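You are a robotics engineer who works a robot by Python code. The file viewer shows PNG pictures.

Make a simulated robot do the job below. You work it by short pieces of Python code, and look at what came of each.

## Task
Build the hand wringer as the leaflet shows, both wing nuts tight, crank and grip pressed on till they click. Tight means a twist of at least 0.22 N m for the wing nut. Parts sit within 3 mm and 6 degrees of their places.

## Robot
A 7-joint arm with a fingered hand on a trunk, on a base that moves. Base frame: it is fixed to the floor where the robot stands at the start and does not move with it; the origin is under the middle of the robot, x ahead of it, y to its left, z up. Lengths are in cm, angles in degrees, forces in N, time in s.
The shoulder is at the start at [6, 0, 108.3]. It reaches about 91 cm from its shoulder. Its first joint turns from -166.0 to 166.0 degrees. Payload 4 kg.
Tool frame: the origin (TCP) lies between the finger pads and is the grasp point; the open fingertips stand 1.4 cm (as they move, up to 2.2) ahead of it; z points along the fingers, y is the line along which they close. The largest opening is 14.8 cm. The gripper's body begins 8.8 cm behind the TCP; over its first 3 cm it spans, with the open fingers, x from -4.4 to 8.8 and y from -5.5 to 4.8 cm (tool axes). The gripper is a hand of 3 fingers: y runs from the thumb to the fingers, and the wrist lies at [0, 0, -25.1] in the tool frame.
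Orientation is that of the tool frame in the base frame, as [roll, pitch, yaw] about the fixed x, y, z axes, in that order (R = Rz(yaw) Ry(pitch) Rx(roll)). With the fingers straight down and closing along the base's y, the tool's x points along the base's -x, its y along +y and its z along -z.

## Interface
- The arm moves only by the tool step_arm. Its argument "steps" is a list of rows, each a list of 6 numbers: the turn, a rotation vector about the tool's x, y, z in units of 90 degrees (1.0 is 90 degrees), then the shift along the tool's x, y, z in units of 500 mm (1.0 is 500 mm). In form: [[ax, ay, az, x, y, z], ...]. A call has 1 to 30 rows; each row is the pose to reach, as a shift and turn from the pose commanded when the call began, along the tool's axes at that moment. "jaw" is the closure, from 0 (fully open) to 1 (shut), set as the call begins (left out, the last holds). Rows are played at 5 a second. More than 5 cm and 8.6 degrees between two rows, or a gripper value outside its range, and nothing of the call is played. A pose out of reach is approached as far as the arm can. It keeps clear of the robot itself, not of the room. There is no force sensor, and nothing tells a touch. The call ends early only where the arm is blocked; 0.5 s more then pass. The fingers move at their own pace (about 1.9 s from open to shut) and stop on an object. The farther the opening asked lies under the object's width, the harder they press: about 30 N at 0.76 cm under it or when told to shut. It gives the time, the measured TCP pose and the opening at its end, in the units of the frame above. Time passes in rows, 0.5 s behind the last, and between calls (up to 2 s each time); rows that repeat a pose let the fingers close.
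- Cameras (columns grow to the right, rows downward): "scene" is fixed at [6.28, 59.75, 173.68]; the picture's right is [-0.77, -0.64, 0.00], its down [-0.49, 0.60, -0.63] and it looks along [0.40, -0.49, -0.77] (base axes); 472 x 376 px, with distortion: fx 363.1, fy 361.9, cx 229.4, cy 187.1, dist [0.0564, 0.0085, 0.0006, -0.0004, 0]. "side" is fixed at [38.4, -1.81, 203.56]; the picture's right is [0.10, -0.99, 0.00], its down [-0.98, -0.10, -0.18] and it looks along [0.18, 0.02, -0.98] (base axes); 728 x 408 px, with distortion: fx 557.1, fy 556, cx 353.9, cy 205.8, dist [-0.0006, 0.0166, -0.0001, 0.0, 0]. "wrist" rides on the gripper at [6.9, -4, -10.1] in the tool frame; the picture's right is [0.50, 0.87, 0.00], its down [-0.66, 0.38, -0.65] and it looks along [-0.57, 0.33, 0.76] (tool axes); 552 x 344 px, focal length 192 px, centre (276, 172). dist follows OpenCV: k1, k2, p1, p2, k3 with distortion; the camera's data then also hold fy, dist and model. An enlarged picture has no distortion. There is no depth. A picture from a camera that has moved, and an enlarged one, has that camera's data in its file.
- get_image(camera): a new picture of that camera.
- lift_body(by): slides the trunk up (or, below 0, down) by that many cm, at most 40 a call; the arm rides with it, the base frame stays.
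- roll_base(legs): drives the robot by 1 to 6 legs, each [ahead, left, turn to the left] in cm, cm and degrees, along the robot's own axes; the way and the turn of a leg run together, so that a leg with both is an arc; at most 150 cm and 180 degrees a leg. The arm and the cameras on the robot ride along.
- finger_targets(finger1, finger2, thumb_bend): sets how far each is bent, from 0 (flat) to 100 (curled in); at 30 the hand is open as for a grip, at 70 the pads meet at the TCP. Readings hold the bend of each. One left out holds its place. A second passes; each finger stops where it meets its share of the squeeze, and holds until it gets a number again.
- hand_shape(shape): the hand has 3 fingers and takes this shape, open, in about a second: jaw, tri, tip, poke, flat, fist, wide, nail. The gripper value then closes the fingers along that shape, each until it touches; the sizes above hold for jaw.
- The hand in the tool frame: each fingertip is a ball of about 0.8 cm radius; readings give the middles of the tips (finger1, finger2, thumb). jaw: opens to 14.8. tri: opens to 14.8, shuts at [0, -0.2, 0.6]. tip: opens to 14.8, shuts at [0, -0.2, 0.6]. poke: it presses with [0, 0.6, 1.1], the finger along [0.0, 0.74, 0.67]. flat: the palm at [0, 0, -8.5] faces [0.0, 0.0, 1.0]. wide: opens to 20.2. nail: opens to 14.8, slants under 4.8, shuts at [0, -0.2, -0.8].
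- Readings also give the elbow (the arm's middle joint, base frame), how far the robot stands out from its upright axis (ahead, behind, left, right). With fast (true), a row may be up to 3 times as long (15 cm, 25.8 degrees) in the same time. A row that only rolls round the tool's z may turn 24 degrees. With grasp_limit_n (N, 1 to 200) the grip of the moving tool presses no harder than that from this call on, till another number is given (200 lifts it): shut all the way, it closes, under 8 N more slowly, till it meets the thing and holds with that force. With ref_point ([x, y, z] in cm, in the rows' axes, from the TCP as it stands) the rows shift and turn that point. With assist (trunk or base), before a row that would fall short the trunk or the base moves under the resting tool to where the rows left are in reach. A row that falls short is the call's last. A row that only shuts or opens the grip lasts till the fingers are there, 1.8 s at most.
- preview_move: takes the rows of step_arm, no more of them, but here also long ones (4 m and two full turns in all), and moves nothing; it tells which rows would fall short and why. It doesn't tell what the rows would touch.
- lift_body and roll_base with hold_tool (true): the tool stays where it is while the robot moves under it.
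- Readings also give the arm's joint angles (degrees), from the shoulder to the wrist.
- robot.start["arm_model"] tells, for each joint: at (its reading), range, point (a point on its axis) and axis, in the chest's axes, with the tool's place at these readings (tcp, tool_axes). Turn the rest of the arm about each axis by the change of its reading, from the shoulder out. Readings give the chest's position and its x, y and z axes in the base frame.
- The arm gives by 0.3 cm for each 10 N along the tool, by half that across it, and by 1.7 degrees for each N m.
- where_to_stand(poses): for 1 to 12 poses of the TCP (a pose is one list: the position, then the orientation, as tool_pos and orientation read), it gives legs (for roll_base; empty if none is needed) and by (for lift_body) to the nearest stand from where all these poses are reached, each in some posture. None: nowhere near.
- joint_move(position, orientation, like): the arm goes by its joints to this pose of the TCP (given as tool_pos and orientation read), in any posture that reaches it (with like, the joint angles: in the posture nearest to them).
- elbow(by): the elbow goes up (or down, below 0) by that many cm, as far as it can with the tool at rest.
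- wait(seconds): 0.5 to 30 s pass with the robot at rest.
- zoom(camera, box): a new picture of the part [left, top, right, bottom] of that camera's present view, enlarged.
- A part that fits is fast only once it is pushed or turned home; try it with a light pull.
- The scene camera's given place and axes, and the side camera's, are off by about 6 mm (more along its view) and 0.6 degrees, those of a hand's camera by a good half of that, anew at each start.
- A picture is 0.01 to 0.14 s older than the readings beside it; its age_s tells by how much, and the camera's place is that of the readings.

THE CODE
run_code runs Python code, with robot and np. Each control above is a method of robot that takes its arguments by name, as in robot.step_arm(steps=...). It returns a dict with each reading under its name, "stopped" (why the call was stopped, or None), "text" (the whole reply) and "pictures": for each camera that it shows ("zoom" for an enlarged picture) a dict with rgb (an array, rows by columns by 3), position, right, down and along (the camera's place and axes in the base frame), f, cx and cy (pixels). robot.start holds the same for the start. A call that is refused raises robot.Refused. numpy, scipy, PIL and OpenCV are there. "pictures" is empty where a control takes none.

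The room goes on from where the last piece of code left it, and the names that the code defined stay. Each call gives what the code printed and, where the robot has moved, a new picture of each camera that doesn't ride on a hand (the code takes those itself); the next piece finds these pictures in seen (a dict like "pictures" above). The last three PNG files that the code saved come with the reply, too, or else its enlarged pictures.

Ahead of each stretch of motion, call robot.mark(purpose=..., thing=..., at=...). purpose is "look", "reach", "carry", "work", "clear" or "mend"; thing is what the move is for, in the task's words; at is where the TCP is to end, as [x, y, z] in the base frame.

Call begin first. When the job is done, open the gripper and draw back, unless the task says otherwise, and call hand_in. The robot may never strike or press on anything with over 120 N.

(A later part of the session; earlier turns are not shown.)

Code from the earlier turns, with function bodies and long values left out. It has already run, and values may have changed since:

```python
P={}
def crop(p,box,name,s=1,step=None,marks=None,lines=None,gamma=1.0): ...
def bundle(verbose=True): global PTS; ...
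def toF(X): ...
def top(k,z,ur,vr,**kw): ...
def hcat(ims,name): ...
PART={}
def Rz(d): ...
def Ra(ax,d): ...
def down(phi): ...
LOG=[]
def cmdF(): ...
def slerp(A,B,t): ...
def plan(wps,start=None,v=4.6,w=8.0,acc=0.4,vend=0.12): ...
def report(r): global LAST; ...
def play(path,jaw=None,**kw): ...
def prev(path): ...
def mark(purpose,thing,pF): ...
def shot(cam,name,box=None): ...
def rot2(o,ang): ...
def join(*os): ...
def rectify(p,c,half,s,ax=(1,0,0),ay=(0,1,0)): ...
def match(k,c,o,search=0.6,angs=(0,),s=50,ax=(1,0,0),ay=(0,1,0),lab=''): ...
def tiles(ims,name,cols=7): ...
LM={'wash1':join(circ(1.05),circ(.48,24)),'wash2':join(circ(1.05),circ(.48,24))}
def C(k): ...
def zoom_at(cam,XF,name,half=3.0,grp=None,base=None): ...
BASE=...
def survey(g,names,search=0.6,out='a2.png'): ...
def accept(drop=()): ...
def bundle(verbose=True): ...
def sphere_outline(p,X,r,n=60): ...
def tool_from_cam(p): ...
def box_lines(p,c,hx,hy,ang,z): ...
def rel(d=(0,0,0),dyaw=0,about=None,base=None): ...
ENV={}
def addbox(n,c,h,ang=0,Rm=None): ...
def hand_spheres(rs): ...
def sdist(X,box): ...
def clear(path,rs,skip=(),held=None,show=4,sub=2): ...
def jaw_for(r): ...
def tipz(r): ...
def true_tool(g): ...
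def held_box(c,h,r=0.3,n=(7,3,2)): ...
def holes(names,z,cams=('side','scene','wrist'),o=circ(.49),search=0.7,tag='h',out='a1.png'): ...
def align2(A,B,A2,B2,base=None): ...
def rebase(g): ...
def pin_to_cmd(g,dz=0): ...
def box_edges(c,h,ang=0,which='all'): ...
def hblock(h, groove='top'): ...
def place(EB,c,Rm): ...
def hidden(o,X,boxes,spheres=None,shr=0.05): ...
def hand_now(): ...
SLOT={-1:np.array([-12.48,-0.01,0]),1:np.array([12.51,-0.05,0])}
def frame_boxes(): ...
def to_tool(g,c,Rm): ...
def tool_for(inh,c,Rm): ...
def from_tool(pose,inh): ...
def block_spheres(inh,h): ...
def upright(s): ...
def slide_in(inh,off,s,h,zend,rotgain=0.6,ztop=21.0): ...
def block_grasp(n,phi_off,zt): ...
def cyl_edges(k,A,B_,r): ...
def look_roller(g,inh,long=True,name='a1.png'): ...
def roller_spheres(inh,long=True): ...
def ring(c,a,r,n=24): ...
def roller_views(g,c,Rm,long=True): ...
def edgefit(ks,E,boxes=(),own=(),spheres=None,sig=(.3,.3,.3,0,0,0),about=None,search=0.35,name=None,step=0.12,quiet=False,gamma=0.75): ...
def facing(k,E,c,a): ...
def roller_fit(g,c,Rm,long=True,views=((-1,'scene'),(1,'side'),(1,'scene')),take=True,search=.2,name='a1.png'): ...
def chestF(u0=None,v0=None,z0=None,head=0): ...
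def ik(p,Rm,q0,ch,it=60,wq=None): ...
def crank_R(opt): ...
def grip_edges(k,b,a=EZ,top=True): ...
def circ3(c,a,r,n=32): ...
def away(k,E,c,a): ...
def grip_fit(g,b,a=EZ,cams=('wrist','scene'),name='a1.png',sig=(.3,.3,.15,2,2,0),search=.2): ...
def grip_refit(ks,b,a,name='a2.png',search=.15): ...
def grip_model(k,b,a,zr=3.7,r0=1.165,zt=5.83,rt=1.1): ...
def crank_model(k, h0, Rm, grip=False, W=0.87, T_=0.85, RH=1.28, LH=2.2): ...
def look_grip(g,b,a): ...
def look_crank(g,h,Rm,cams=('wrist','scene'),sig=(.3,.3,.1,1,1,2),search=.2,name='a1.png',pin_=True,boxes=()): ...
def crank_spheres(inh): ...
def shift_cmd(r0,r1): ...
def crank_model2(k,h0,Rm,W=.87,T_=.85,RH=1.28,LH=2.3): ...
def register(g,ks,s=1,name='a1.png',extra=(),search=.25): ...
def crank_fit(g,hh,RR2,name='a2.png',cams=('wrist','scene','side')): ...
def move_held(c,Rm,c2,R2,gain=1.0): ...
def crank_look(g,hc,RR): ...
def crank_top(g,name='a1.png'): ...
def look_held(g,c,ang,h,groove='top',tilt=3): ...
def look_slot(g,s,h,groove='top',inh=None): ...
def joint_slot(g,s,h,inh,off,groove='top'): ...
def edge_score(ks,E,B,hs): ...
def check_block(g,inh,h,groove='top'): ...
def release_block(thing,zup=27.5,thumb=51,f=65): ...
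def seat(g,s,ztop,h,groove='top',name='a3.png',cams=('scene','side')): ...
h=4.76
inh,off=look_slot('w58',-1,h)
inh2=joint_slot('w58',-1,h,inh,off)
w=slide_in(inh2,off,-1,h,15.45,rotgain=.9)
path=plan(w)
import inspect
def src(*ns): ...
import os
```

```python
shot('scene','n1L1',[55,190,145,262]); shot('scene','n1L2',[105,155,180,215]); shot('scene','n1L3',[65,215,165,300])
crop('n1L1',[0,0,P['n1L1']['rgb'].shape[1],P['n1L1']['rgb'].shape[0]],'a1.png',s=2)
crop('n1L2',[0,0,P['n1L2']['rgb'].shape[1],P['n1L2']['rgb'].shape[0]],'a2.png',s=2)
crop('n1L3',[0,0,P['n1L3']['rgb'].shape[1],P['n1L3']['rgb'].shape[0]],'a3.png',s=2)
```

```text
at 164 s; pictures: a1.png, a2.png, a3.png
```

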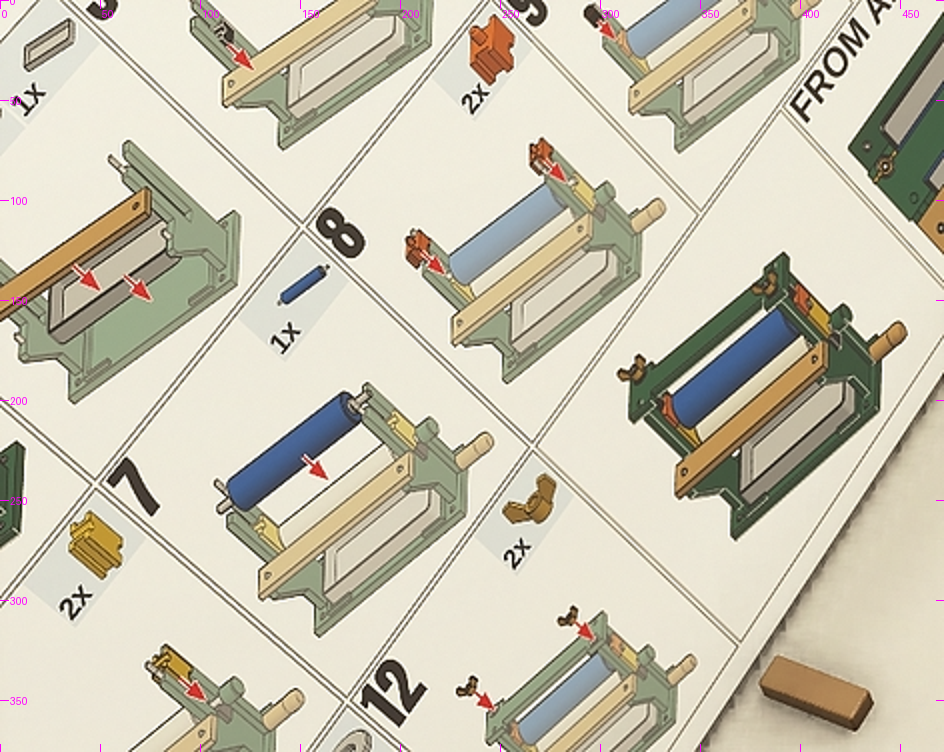

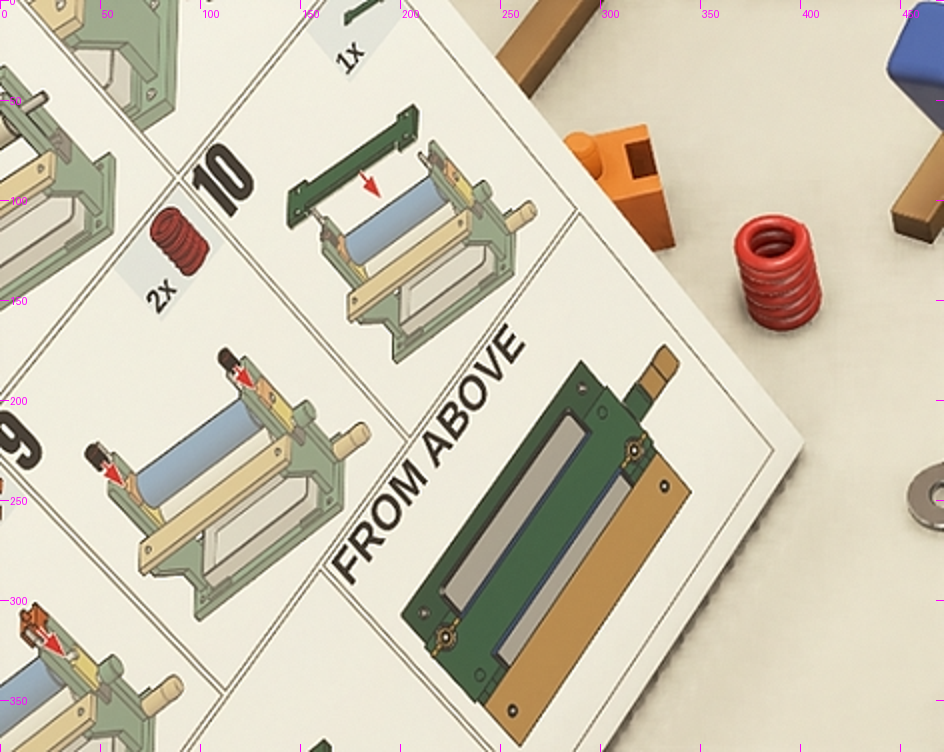

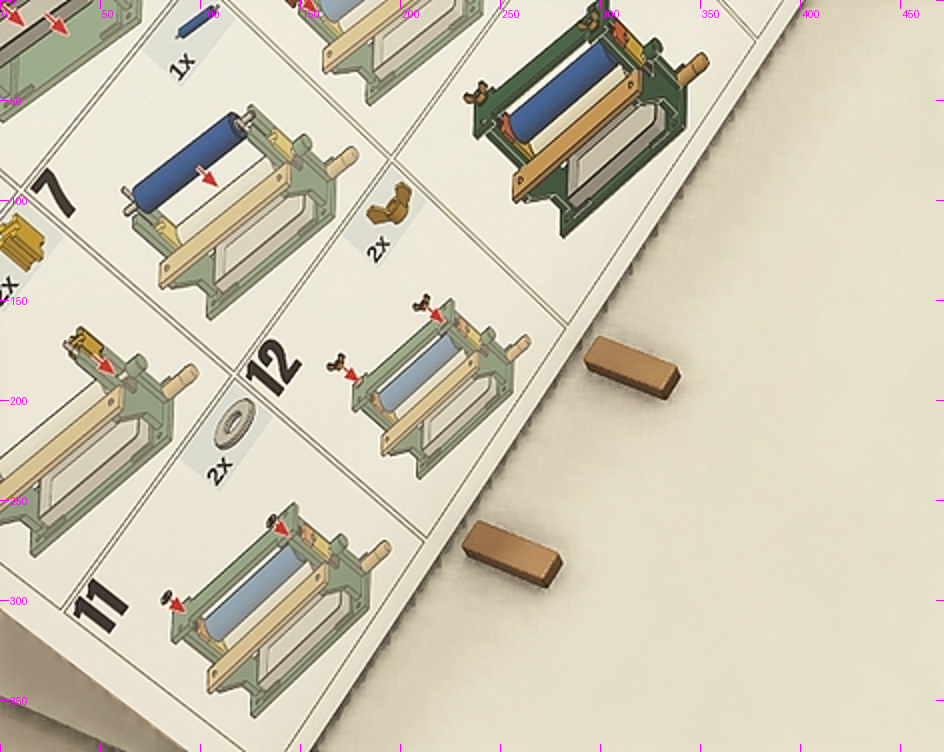

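```python
for t,c0,c1,r in LOG:
    if 55<t<100: print(t,toF(c0),r['shape'],r['bend'],r['fingertips'],r['opening'])
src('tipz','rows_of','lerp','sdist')
print(ENV['blue'],ENV['rackL'],ENV['rackR'],ENV['yelR'],ENV['leaf'])
```

```text
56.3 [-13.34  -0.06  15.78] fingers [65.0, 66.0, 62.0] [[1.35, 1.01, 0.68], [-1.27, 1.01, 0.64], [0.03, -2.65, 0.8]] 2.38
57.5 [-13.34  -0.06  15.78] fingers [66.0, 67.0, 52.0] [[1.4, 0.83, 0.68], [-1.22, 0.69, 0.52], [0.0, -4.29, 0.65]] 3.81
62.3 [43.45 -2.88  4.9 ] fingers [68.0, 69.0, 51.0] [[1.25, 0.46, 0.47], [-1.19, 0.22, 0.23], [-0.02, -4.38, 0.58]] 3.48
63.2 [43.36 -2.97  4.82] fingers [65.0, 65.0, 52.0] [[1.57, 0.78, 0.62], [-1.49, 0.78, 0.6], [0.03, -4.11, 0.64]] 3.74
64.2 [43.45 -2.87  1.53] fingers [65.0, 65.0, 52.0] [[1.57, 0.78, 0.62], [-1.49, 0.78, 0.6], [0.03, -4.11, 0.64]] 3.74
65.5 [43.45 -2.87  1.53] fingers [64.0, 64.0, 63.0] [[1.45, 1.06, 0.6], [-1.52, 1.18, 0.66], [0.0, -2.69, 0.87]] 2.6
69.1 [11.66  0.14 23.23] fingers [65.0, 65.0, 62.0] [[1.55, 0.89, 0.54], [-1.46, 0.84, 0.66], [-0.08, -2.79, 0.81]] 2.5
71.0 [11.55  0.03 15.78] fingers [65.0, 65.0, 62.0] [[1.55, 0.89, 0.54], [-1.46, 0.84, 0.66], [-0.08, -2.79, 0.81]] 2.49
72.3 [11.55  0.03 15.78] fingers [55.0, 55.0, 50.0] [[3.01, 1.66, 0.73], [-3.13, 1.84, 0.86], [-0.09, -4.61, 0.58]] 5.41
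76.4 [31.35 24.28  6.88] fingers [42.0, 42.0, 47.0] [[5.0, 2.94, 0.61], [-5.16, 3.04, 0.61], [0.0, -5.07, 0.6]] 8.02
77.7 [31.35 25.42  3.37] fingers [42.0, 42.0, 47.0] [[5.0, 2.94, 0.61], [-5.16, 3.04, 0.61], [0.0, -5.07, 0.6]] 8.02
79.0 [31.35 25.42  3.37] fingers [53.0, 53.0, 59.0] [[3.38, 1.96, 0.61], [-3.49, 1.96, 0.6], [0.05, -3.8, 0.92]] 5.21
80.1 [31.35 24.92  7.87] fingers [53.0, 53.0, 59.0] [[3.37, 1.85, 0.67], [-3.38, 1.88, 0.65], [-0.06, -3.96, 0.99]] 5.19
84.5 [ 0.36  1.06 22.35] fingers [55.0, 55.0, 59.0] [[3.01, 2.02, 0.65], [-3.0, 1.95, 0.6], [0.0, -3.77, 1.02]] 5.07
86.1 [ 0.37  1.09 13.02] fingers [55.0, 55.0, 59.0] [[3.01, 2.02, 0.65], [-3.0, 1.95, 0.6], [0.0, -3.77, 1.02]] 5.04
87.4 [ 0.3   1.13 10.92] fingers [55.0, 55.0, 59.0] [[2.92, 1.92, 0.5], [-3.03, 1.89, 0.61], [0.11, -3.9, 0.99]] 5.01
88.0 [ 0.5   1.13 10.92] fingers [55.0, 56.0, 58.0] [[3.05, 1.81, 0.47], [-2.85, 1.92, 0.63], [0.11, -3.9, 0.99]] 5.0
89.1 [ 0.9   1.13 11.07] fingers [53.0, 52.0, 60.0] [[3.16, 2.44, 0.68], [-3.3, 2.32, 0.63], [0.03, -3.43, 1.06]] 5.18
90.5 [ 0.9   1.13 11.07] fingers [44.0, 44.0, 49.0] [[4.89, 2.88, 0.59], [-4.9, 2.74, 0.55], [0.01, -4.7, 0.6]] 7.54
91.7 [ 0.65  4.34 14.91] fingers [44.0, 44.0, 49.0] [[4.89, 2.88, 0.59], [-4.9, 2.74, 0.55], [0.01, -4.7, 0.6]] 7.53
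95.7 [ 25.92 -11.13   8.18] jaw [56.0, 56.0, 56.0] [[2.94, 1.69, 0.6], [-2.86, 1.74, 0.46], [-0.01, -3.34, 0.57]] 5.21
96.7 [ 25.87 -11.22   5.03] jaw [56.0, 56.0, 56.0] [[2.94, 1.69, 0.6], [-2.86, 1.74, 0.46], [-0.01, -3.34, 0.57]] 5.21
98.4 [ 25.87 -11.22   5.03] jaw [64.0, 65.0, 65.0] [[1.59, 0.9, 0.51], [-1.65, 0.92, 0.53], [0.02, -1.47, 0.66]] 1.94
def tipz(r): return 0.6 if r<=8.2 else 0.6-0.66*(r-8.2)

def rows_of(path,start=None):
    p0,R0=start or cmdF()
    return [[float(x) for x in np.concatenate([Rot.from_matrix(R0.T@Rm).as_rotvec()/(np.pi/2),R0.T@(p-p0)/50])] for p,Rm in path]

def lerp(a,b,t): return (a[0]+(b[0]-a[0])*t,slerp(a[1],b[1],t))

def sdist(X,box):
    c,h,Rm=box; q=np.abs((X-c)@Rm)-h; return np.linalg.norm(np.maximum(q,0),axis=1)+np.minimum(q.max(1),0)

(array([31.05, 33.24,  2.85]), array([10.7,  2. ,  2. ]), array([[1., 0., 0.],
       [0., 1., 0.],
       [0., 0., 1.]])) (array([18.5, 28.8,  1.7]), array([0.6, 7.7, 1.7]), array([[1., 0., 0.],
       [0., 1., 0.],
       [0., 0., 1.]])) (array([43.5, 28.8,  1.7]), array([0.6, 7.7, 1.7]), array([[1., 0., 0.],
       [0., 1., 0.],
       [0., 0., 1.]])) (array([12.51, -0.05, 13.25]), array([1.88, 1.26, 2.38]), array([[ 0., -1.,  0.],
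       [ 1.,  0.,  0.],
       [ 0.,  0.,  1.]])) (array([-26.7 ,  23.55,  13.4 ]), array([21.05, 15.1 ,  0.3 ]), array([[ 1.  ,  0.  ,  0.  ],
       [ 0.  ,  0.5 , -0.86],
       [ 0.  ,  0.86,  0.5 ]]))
at 164 s; pictures: none, as the robot has not moved
```

```python
addbox('yelL',SLOT[-1]+[0,0,13.25],[1.88,1.26,2.38],90)
p0,R0=cmdF()
w=[dict(p=p0+R0[:,1]*0.55,v=.35,b=.05),dict(p=p0+R0[:,1]*0.6+[0,0,.3],v=.3,b=.1),dict(p=p0+R0[:,1]*0.6+[0,0,5],b=2.5,v=3.0),dict(p=p0+R0[:,1]*0.6+[1.0,0,11.5],v=3.5)]
path=plan(w); clear(path,(1.7,1.7,4.3),show=6)
w0=release_block('left yellow spacer',zup=27.0)
r=play(path)
print('left'); seat('yLs',-1,15.63,4.76,name='a1.png',cams=('scene',))
print('right'); seat('yRs',1,15.63,4.76,name='a2.png')
shot('wrist','n2w'); crop('n2w',[0,0,552,344],'a3.png',s=2)
```

```text
clear: [('yelL', (-0.02, 'f2', 0)), ('postBL', (0.6, 'f1', 0)), ('postFL', (0.62, 'f2', 0)), ('white', (0.67, 'f2', 0)), ('studL', (1.28, 'f1', 4)), ('board', (2.29, 'f2', 0))] | max wrist dist 39.5
t 165.5 stopped None | cmd [-11.46  -0.26  15.45] phi 1.1 | read-cmd [ 0.23  0.13 -0.08] [ 0.25 -0.02  0.14]
   open 4.42 fingers bend [65.0, 65.0, 51.0] tips [[1.29, 0.88, 0.63], [-1.52, 0.92, 0.55], [0.01, -4.88, 0.79]]
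   q [-74.5, 27.5, -43.2, 125.2, 30.2, 19.1, 99.0] elbowF [ -4.35 -30.11  62.77] chest [18.03, -19.88, 114.19]
t 167.6 stopped None | cmd [-9.86 -0.25 26.92] phi 1.1 | read-cmd [ 0.22 -0.12 -0.01] [ 0.25 -0.02  0.14]
   open 3.86 fingers bend [65.0, 65.0, 51.0] tips [[1.49, 0.86, 0.59], [-1.52, 0.92, 0.55], [0.06, -4.4, 0.62]]
   q [-94.9, 14.4, -66.5, 120.2, 10.4, 36.4, 112.7] elbowF [  2.05 -34.89  66.3 ] chest [18.02, -19.88, 114.19]
left
fit [-0.02 -0.   -0.1  -0.01 -0.06  0.26] sd [0.08 0.05 0.13 0.53 0.61 0.63] n 221
right
fit [-0.04  0.   -0.05 -0.12  0.08  0.02] sd [0.02 0.02 0.07 0.49 0.42 0.4 ] n 355
at 168 s; pictures: scene, side, a1.png, a2.png, a3.png
```

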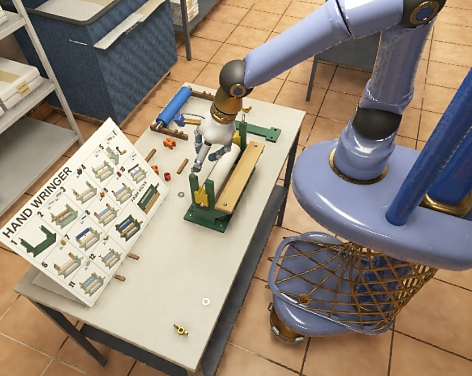

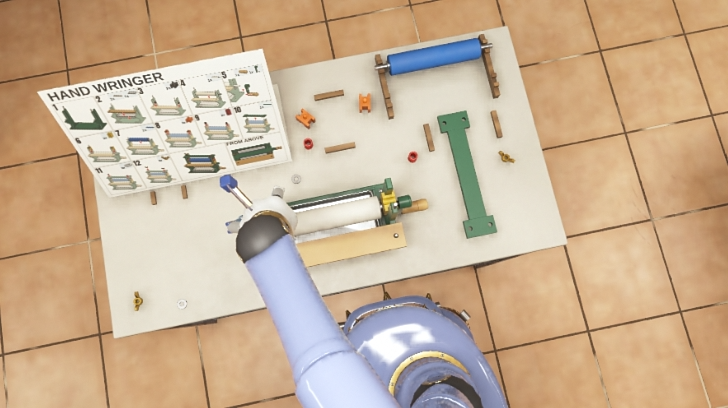

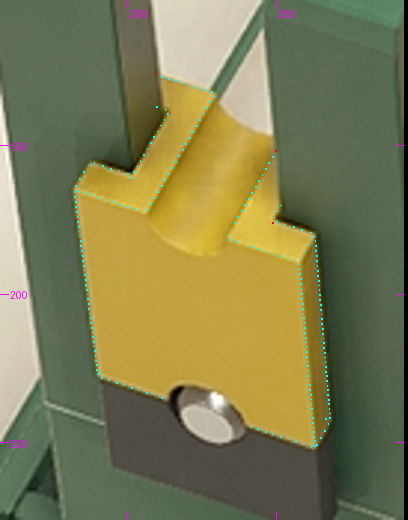

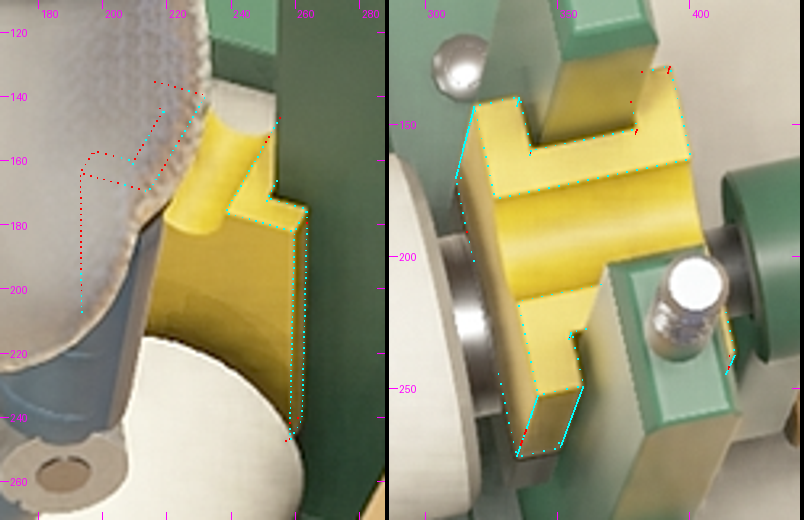

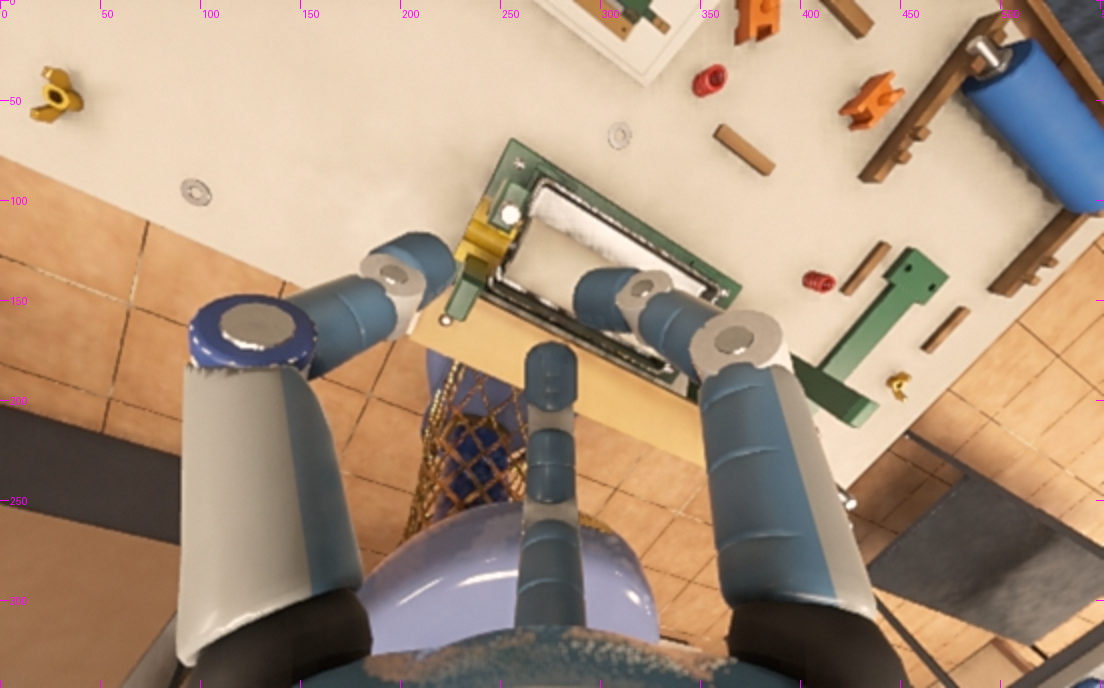

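```python
cb,Rb=roller_fit('bl0',np.array([31.03,33.24,2.83]),np.eye(3),long=False,views=((-1,'scene'),(1,'side'),(-1,'side')))
LEAN=23
Rg=Ra([1,0,0],LEAN)@down(90); inhB=(np.array([0,-1.2,0.4]),Rg.T@np.eye(3))
g=cb-Rg@inhB[0]; print(g)
p0,R0=cmdF()
pre=g-Rg[:,2]*6
w=[dict(p=[4,12,26.5],R=slerp(R0,Rg,.35),b=8),dict(p=g-Rg[:,2]*11+[-1,0,0],R=Rg,b=5),dict(p=g-Rg[:,2]*4,v=3,b=1),dict(p=g,v=1.2)]
path=plan(w); clear(path,5.2,skip=('blue',),show=6); prev(path)
print(jaw_for(5.2))
```

```text
fit [ 0.   -0.01  0.01  0.   -0.1  -0.04] sd [0.03 0.04 0.08 0.   0.31 0.15] n 296
roller centre [31.11 33.25  2.81] ends [18.61 33.31  2.69] [43.61 33.19  2.93]
[31.11 34.2   3.65]
clear: [('table', (0.24, 'th', 18)), ('studL', (1.51, 'th', 1)), ('postBL', (4.41, 'th', 1)), ('postFL', (5.02, 'th', 0)), ('rackR', (6.25, 'f2', 18)), ('rackL', (6.47, 'f1', 18))] | max wrist dist 65.2
19 rows; every row is in reach
fingertips at the last pose, as now bent (base frame): [[98.3, -12.9, 83.7], [99.3, -15.8, 83.7], [94.3, -15.8, 81.7]]
0.4054054054054054
at 168 s; pictures: scene, side, a1.png
```

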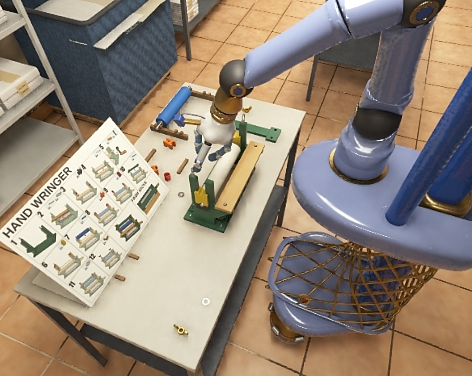

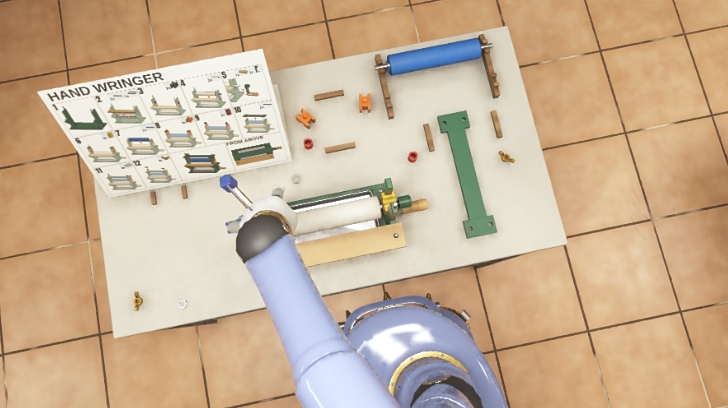

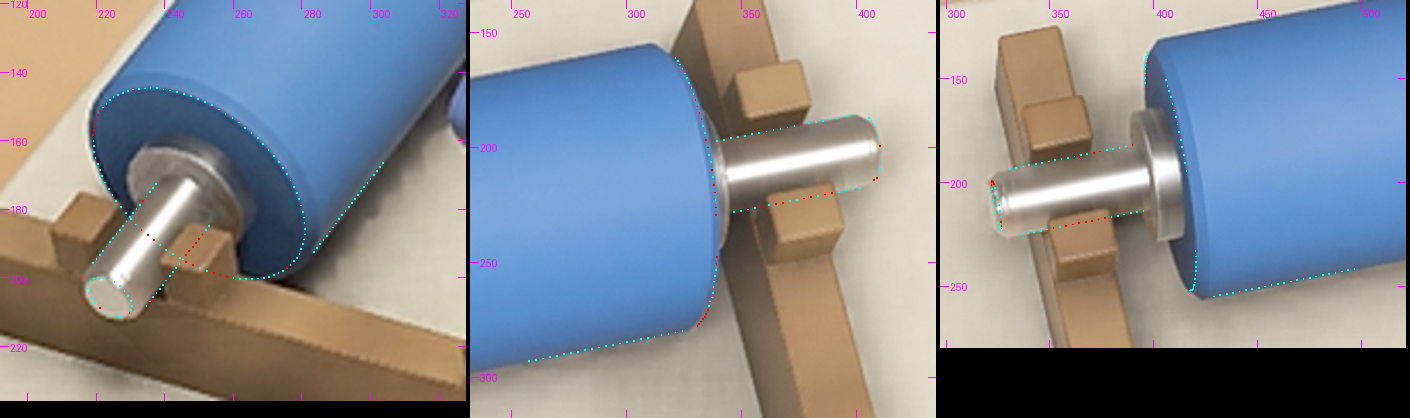

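```python
cb=np.array([31.07,33.25,2.82]); LEAN=24.5
Rg=Ra([1,0,0],LEAN)@down(90); inhB=(np.array([0.15,-1.25,0.42]),Rg.T@np.eye(3))
g=cb-Rg@inhB[0]; print(g)
w=[dict(p=[4,12,27],R=slerp(R0,Rg,.35),b=8),dict(p=g-Rg[:,2]*11+[-1,0,0],R=Rg,b=5),dict(p=g-Rg[:,2]*4,v=3,b=1),dict(p=g,v=1.1)]
path=plan(w); clear(path,5.15,skip=('blue',),show=4)
q,e,pts=ik(g,Rg,[-20,50,0,40,0,40,20],chestF()); print(q,e)
mark('reach','blue roller',g)
r=play(path,jaw=jaw_for(5.15),grasp_limit_n=22)
shot('wrist','b1w'); crop('b1w',[0,0,552,344],'a1.png',s=2)
zoom_at('scene',cb+[0,0,1],'b1c',half=8,base=BASE['scene']); zoom_at('side',cb,'b1s',half=9,base=BASE['side'])
hcat([crop('b1c',[0,0,472,376],None,s=1.4),crop('b1s',[100,0,628,408],None,s=1.3)],'a2.png')
```

```text
[31.22 34.21  3.72]
clear: [('table', (0.22, 'th', 18)), ('studL', (1.6, 'th', 1)), ('postBL', (4.5, 'th', 1)), ('postFL', (5.03, 'th', 0))] | max wrist dist 64.7
[ 19.82  77.77   7.67  38.68   0.86  40.45 -20.28] 0.00023119841746104686
t 171.7 stopped None | cmd [31.22 34.21  3.72] phi 90.0 | read-cmd [ 0.21 -0.08  0.03] [ 0.1  -0.   -0.23]
   open 8.65 jaw bend [47.0, 47.0, 47.0] tips [[4.38, 2.63, 0.55], [-4.42, 2.59, 0.62], [0.0, -5.09, 0.6]]
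   q [12.4, 77.9, -14.9, 39.6, 30.3, 41.9, -31.5] elbowF [20.3  -4.77 37.87] chest [18.02, -19.71, 114.16]
at 172 s; pictures: scene, side, a1.png, a2.png
```

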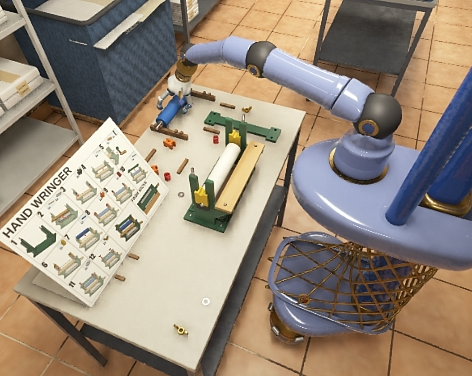

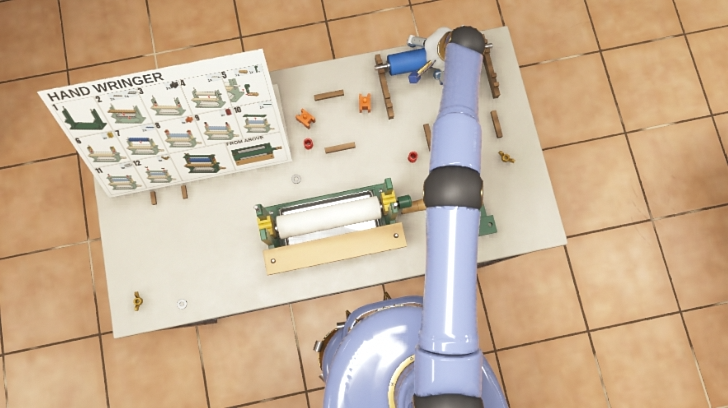

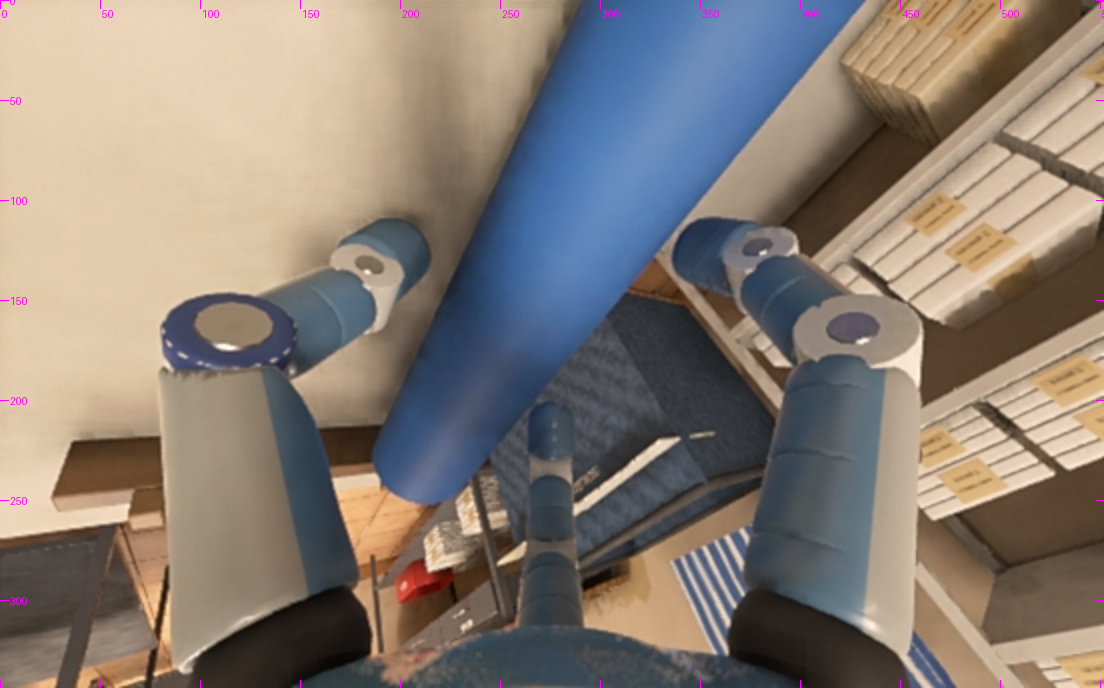

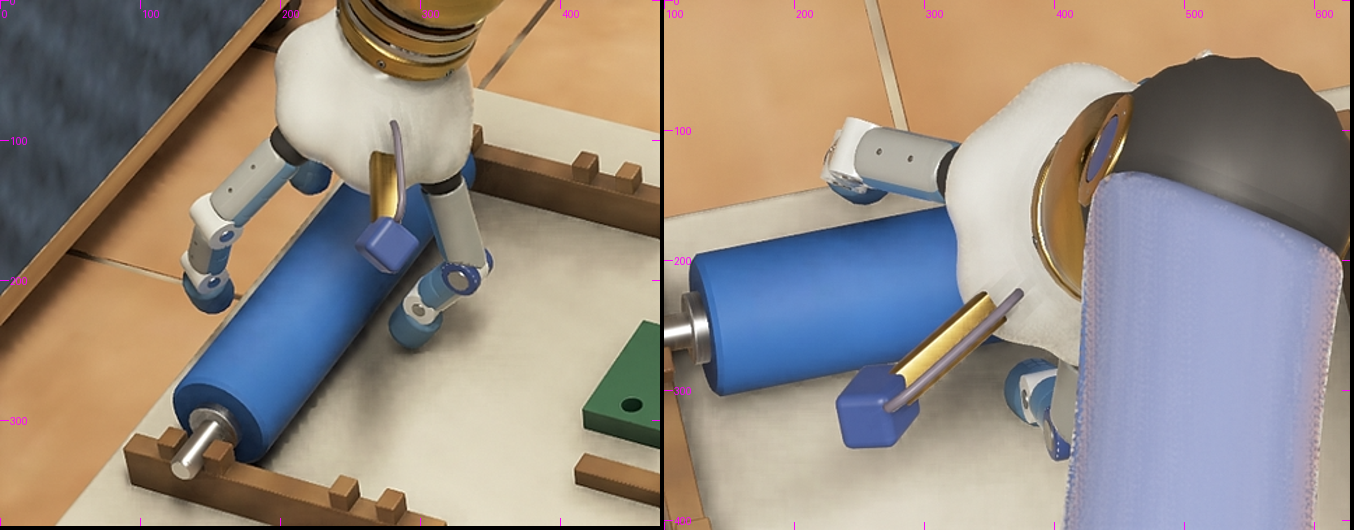

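```python
inhB=look_roller('b1',inhB,long=False,name='a2.png'); print(inhB[0])
r=robot.finger_targets(finger1=57,finger2=57,thumb_bend=64); report(r)
inhB=look_roller('b2',inhB,long=False); print(inhB[0])
```

```text
fit [ 0.    0.06  0.06  0.   -0.17  0.15] sd [0.   0.04 0.05 0.   0.46 0.41] n 288
[ 0.15 -1.17  0.4 ]
t 173.0 stopped None | cmd [31.22 34.21  3.72] phi 90.0 | read-cmd [ 0.19 -0.13  0.05] [ 0.    0.   -0.23]
   open 5.02 fingers bend [55.0, 55.0, 58.0] tips [[3.0, 1.82, 0.64], [-3.06, 1.81, 0.66], [0.02, -4.01, 0.97]]
   q [12.3, 77.8, -14.9, 39.9, 30.3, 41.8, -31.5] elbowF [20.35 -4.76 37.57] chest [18.01, -19.71, 114.16]
fit [ 0.    0.22  0.   -0.    0.09  0.08] sd [0.   0.05 0.05 0.   0.47 0.44] n 248
[ 0.15 -0.97  0.49]
at 173 s; pictures: scene, side, a2.png, a1.png
```

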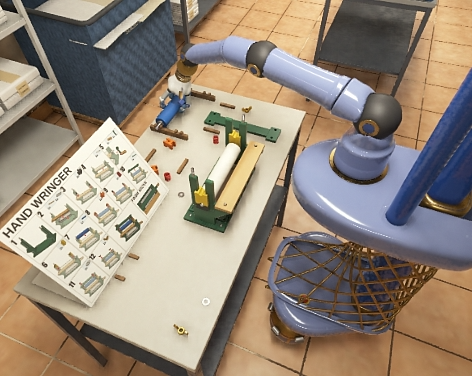

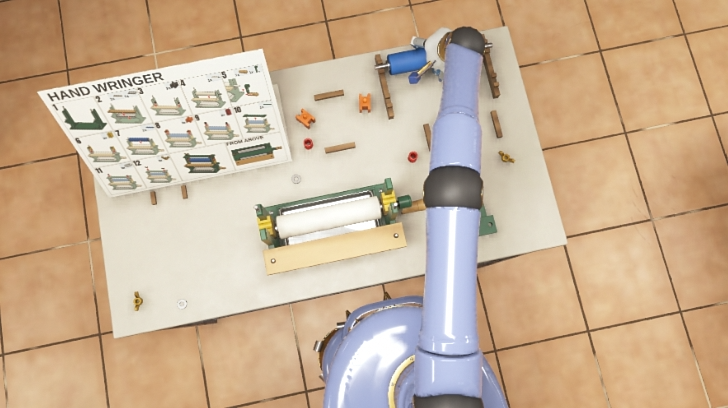

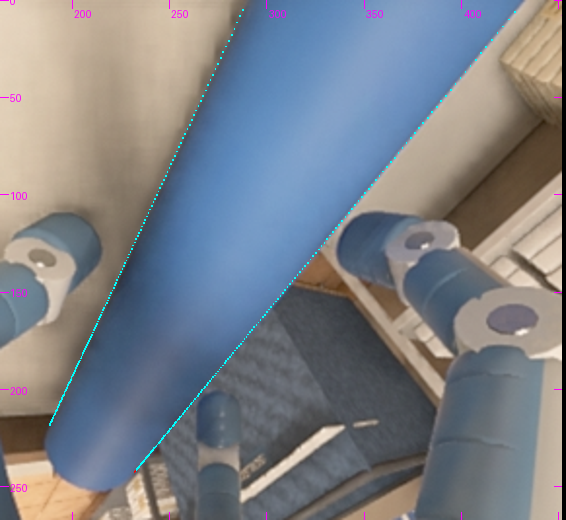

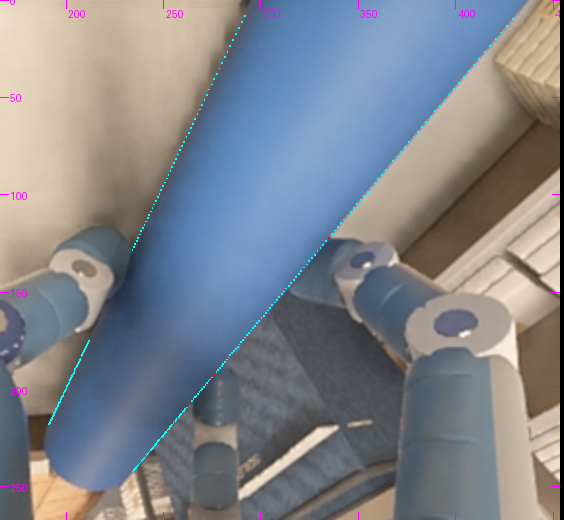

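```python
ENV.pop('blue',None)
p0,R0=cmdF(); c0,Rm0=from_tool((p0,R0),inhB)
Rend=Ra([1,0,0],-14.5)@Rm0
pe,Re=tool_for(inhB,[0.1,-0.03,22.5],Rend)
w=[dict(p=p0+[0,-.2,1.5],v=.9,b=.4),dict(p=p0+[0,-1,7],v=2.5,b=3),dict(p=[12,13,27.5],R=slerp(R0,Re,.7),v=3.6,b=7),dict(p=pe+[0,0.3,5.2],R=Re,v=3.4,b=2.0),dict(p=pe,v=1.6)]
path=plan(w,acc=0.3); clear(path,(3.5,3.5,4.0),held=roller_spheres(inhB,False),show=6); prev(path)
```

```text
clear: [('rackL', (-0.28, 'held', 0)), ('rackR', (-0.24, 'held', 0)), ('postBR', (1.13, 'held', 20)), ('postFR', (1.18, 'held', 20)), ('studR', (1.27, 'held', 20)), ('postFL', (1.28, 'held', 20))] | max wrist dist 64.5
21 rows; every row is in reach
fingertips at the last pose, as now bent (base frame): [[57.6, 8.2, 103.1], [59.4, 2.5, 103.0], [53.1, 3.6, 101.7]]
at 173 s; pictures: scene, side
```

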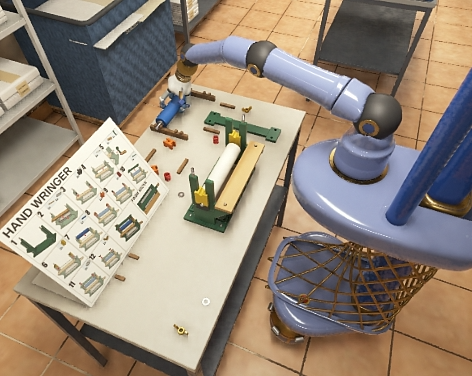

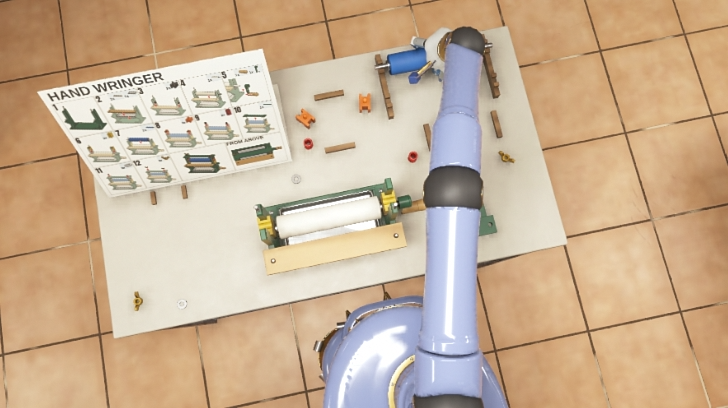

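```python
mark('carry','blue roller',pe-[0,0,6.9])
r=play(path)
inhB=look_roller('b3',inhB,long=False,name='a2.png'); print(inhB[0])
c,Rm=from_tool(true_tool('b3'),inhB); print(c,Rm[:,0])
cB,RB=roller_fit('b3',c,Rm,long=False,views=((-1,'scene'),(1,'side'),(-1,'side'),(1,'scene')))
```

```text
t 177.5 stopped None | cmd [ 0.25  0.84 23.15] phi 90.0 | read-cmd [ 0.17 -0.1  -0.12] [ 0.3  -0.1  -0.33]
   open 4.91 fingers bend [57.0, 57.0, 58.0] tips [[2.68, 1.62, 0.56], [-2.65, 1.55, 0.6], [0.0, -4.19, 0.95]]
   q [-40.6, 10.3, -23.2, 122.2, 1.1, 38.7, 17.2] elbowF [  7.11 -29.25  66.21] chest [18.15, -19.77, 114.15]
fit [ 0.   -0.27 -0.02  0.    1.74 -0.19] sd [0.   0.03 0.07 0.   0.61 0.31] n 179
[ 0.15 -1.24  0.46]
[ 0.1  -0.3  22.47] [ 1.   -0.   -0.03]
fit [-0.01  0.01 -0.04 -0.   -0.03 -0.01] sd [0.02 0.01 0.04 0.   0.22 0.07] n 322
roller centre [ 0.13 -0.18 22.24] ends [-12.37  -0.11  22.23] [12.63 -0.26 22.24]
at 178 s; pictures: scene, side, a2.png, a1.png
```

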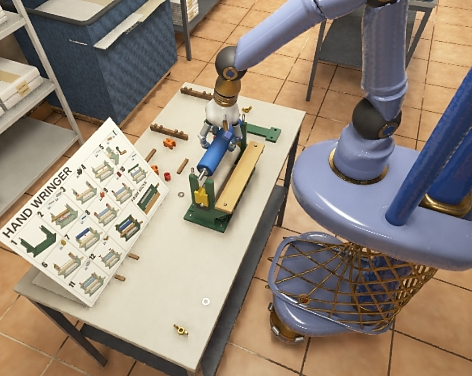

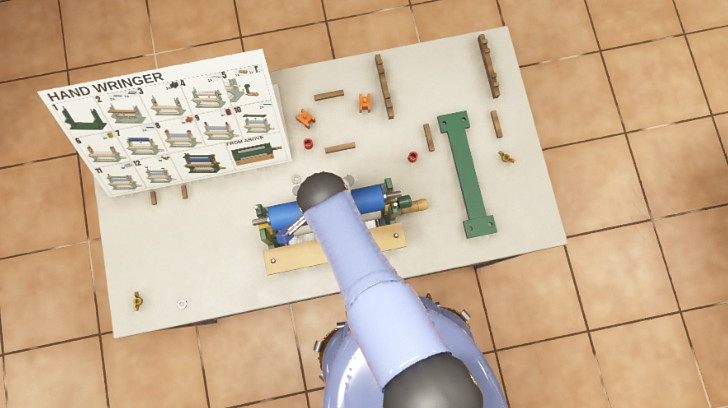

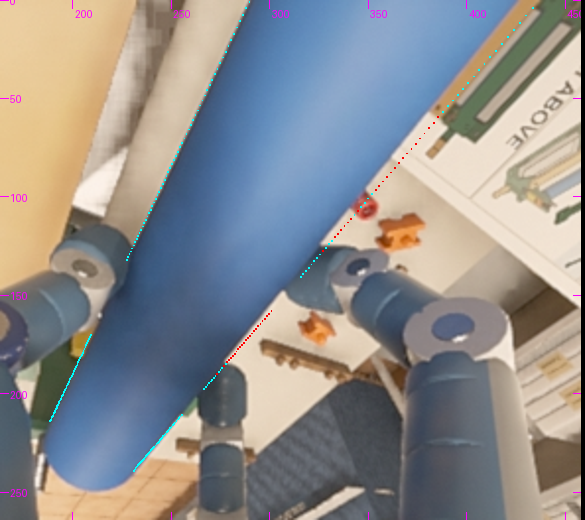

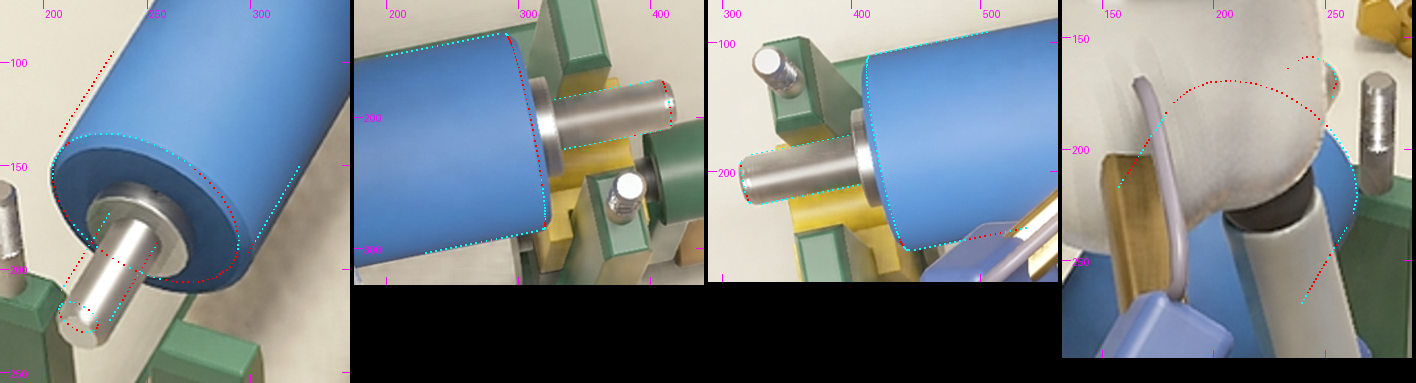

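```python
c2,R2=roller_fit('b3',cB-[0,0,.25],Ra([0,1,0],-1.0)@RB,long=False,views=((-1,'scene'),(1,'side'),(-1,'side')),take=False,search=.25)
inh2=look_roller('b3',to_tool('b3',c2,R2),long=False,name='a2.png'); print(inh2[0],from_tool(true_tool('b3'),inh2))
```

```text
fit [ 0.   -0.01  0.02 -0.   -0.11 -0.01] sd [0.02 0.02 0.1  0.   0.55 0.12] n 331
roller centre [ 0.15 -0.18 22.11] ends [-12.35  -0.06  21.74] [12.64 -0.3  22.47]
fit [-0.   -0.05  0.05  0.    0.79  0.01] sd [0.   0.03 0.06 0.   0.58 0.31] n 238
[ 0.11 -1.23  0.78] (array([ 0.15, -0.23, 22.16]), array([[ 1.  ,  0.01, -0.01],
       [-0.01,  0.97,  0.24],
       [ 0.02, -0.24,  0.97]]))
at 178 s; pictures: a1.png, a2.png
```

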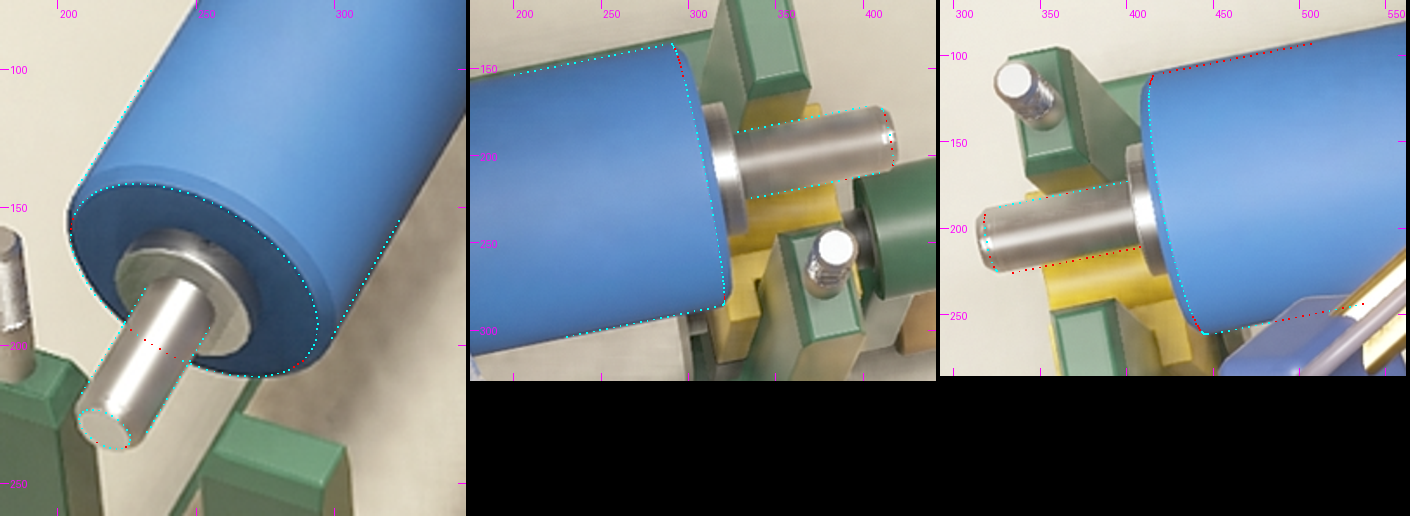

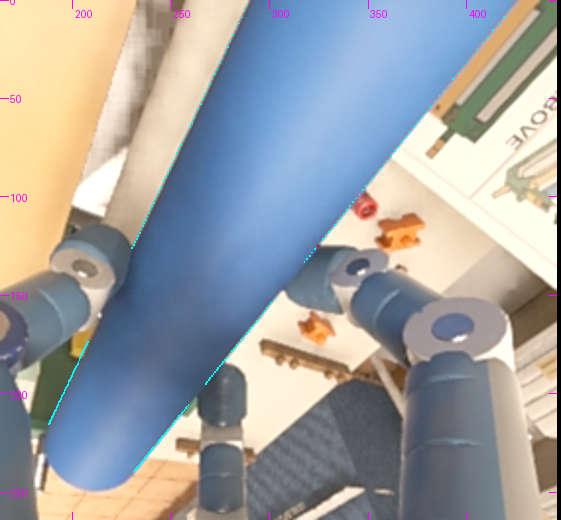

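```python
cB=np.array([0.14,-0.2,22.12]); a=np.array([25,-0.22,0.58]); a/=np.linalg.norm(a)
t1=align2(cB-a*12.5,cB+a*12.5,[-12.46,-0.01,21.75],[12.54,-0.05,21.75])
w=[dict(p=t1['p'],R=t1['R'],v=.6,b=.2),dict(p=t1['p']-[0,0,4.55],v=1.3)]
path=plan(w); r=play(path)
c=np.array([0.04,-0.03,17.2])
cB,RB=roller_fit('b4',c,Rz(-0.1),long=False,views=((-1,'scene'),(1,'side'),(-1,'side')))
ims=[]
for s in(-1,1):
    k='b4_%dside'%s; ims.append(top(k,16.2,[s*11.3-2,s*11.3+2],[-2.5,2.5],s=130,grid=.5))
hcat(ims,'a2.png')
```

```text
t 179.0 stopped None | cmd [ 0.17  1.01 18.22] phi 90.2 | read-cmd [ 0.15 -0.11  0.1 ] [-0.21 -0.13 -0.34]
   open 4.91 fingers bend [57.0, 57.0, 58.0] tips [[2.68, 1.62, 0.56], [-2.65, 1.55, 0.6], [0.0, -4.19, 0.95]]
   q [-39.3, 16.6, -23.5, 125.0, 9.6, 30.3, 9.2] elbowF [  5.07 -26.54  64.88] chest [18.15, -19.84, 114.29]
fit [ 0.   -0.    0.01  0.   -0.05 -0.01] sd [0.02 0.02 0.1  0.   0.53 0.11] n 351
roller centre [ 0.03 -0.05 17.27] ends [-12.47   0.03  17.23] [12.53 -0.13 17.3 ]
at 179 s; pictures: scene, side, a1.png, a2.png
```

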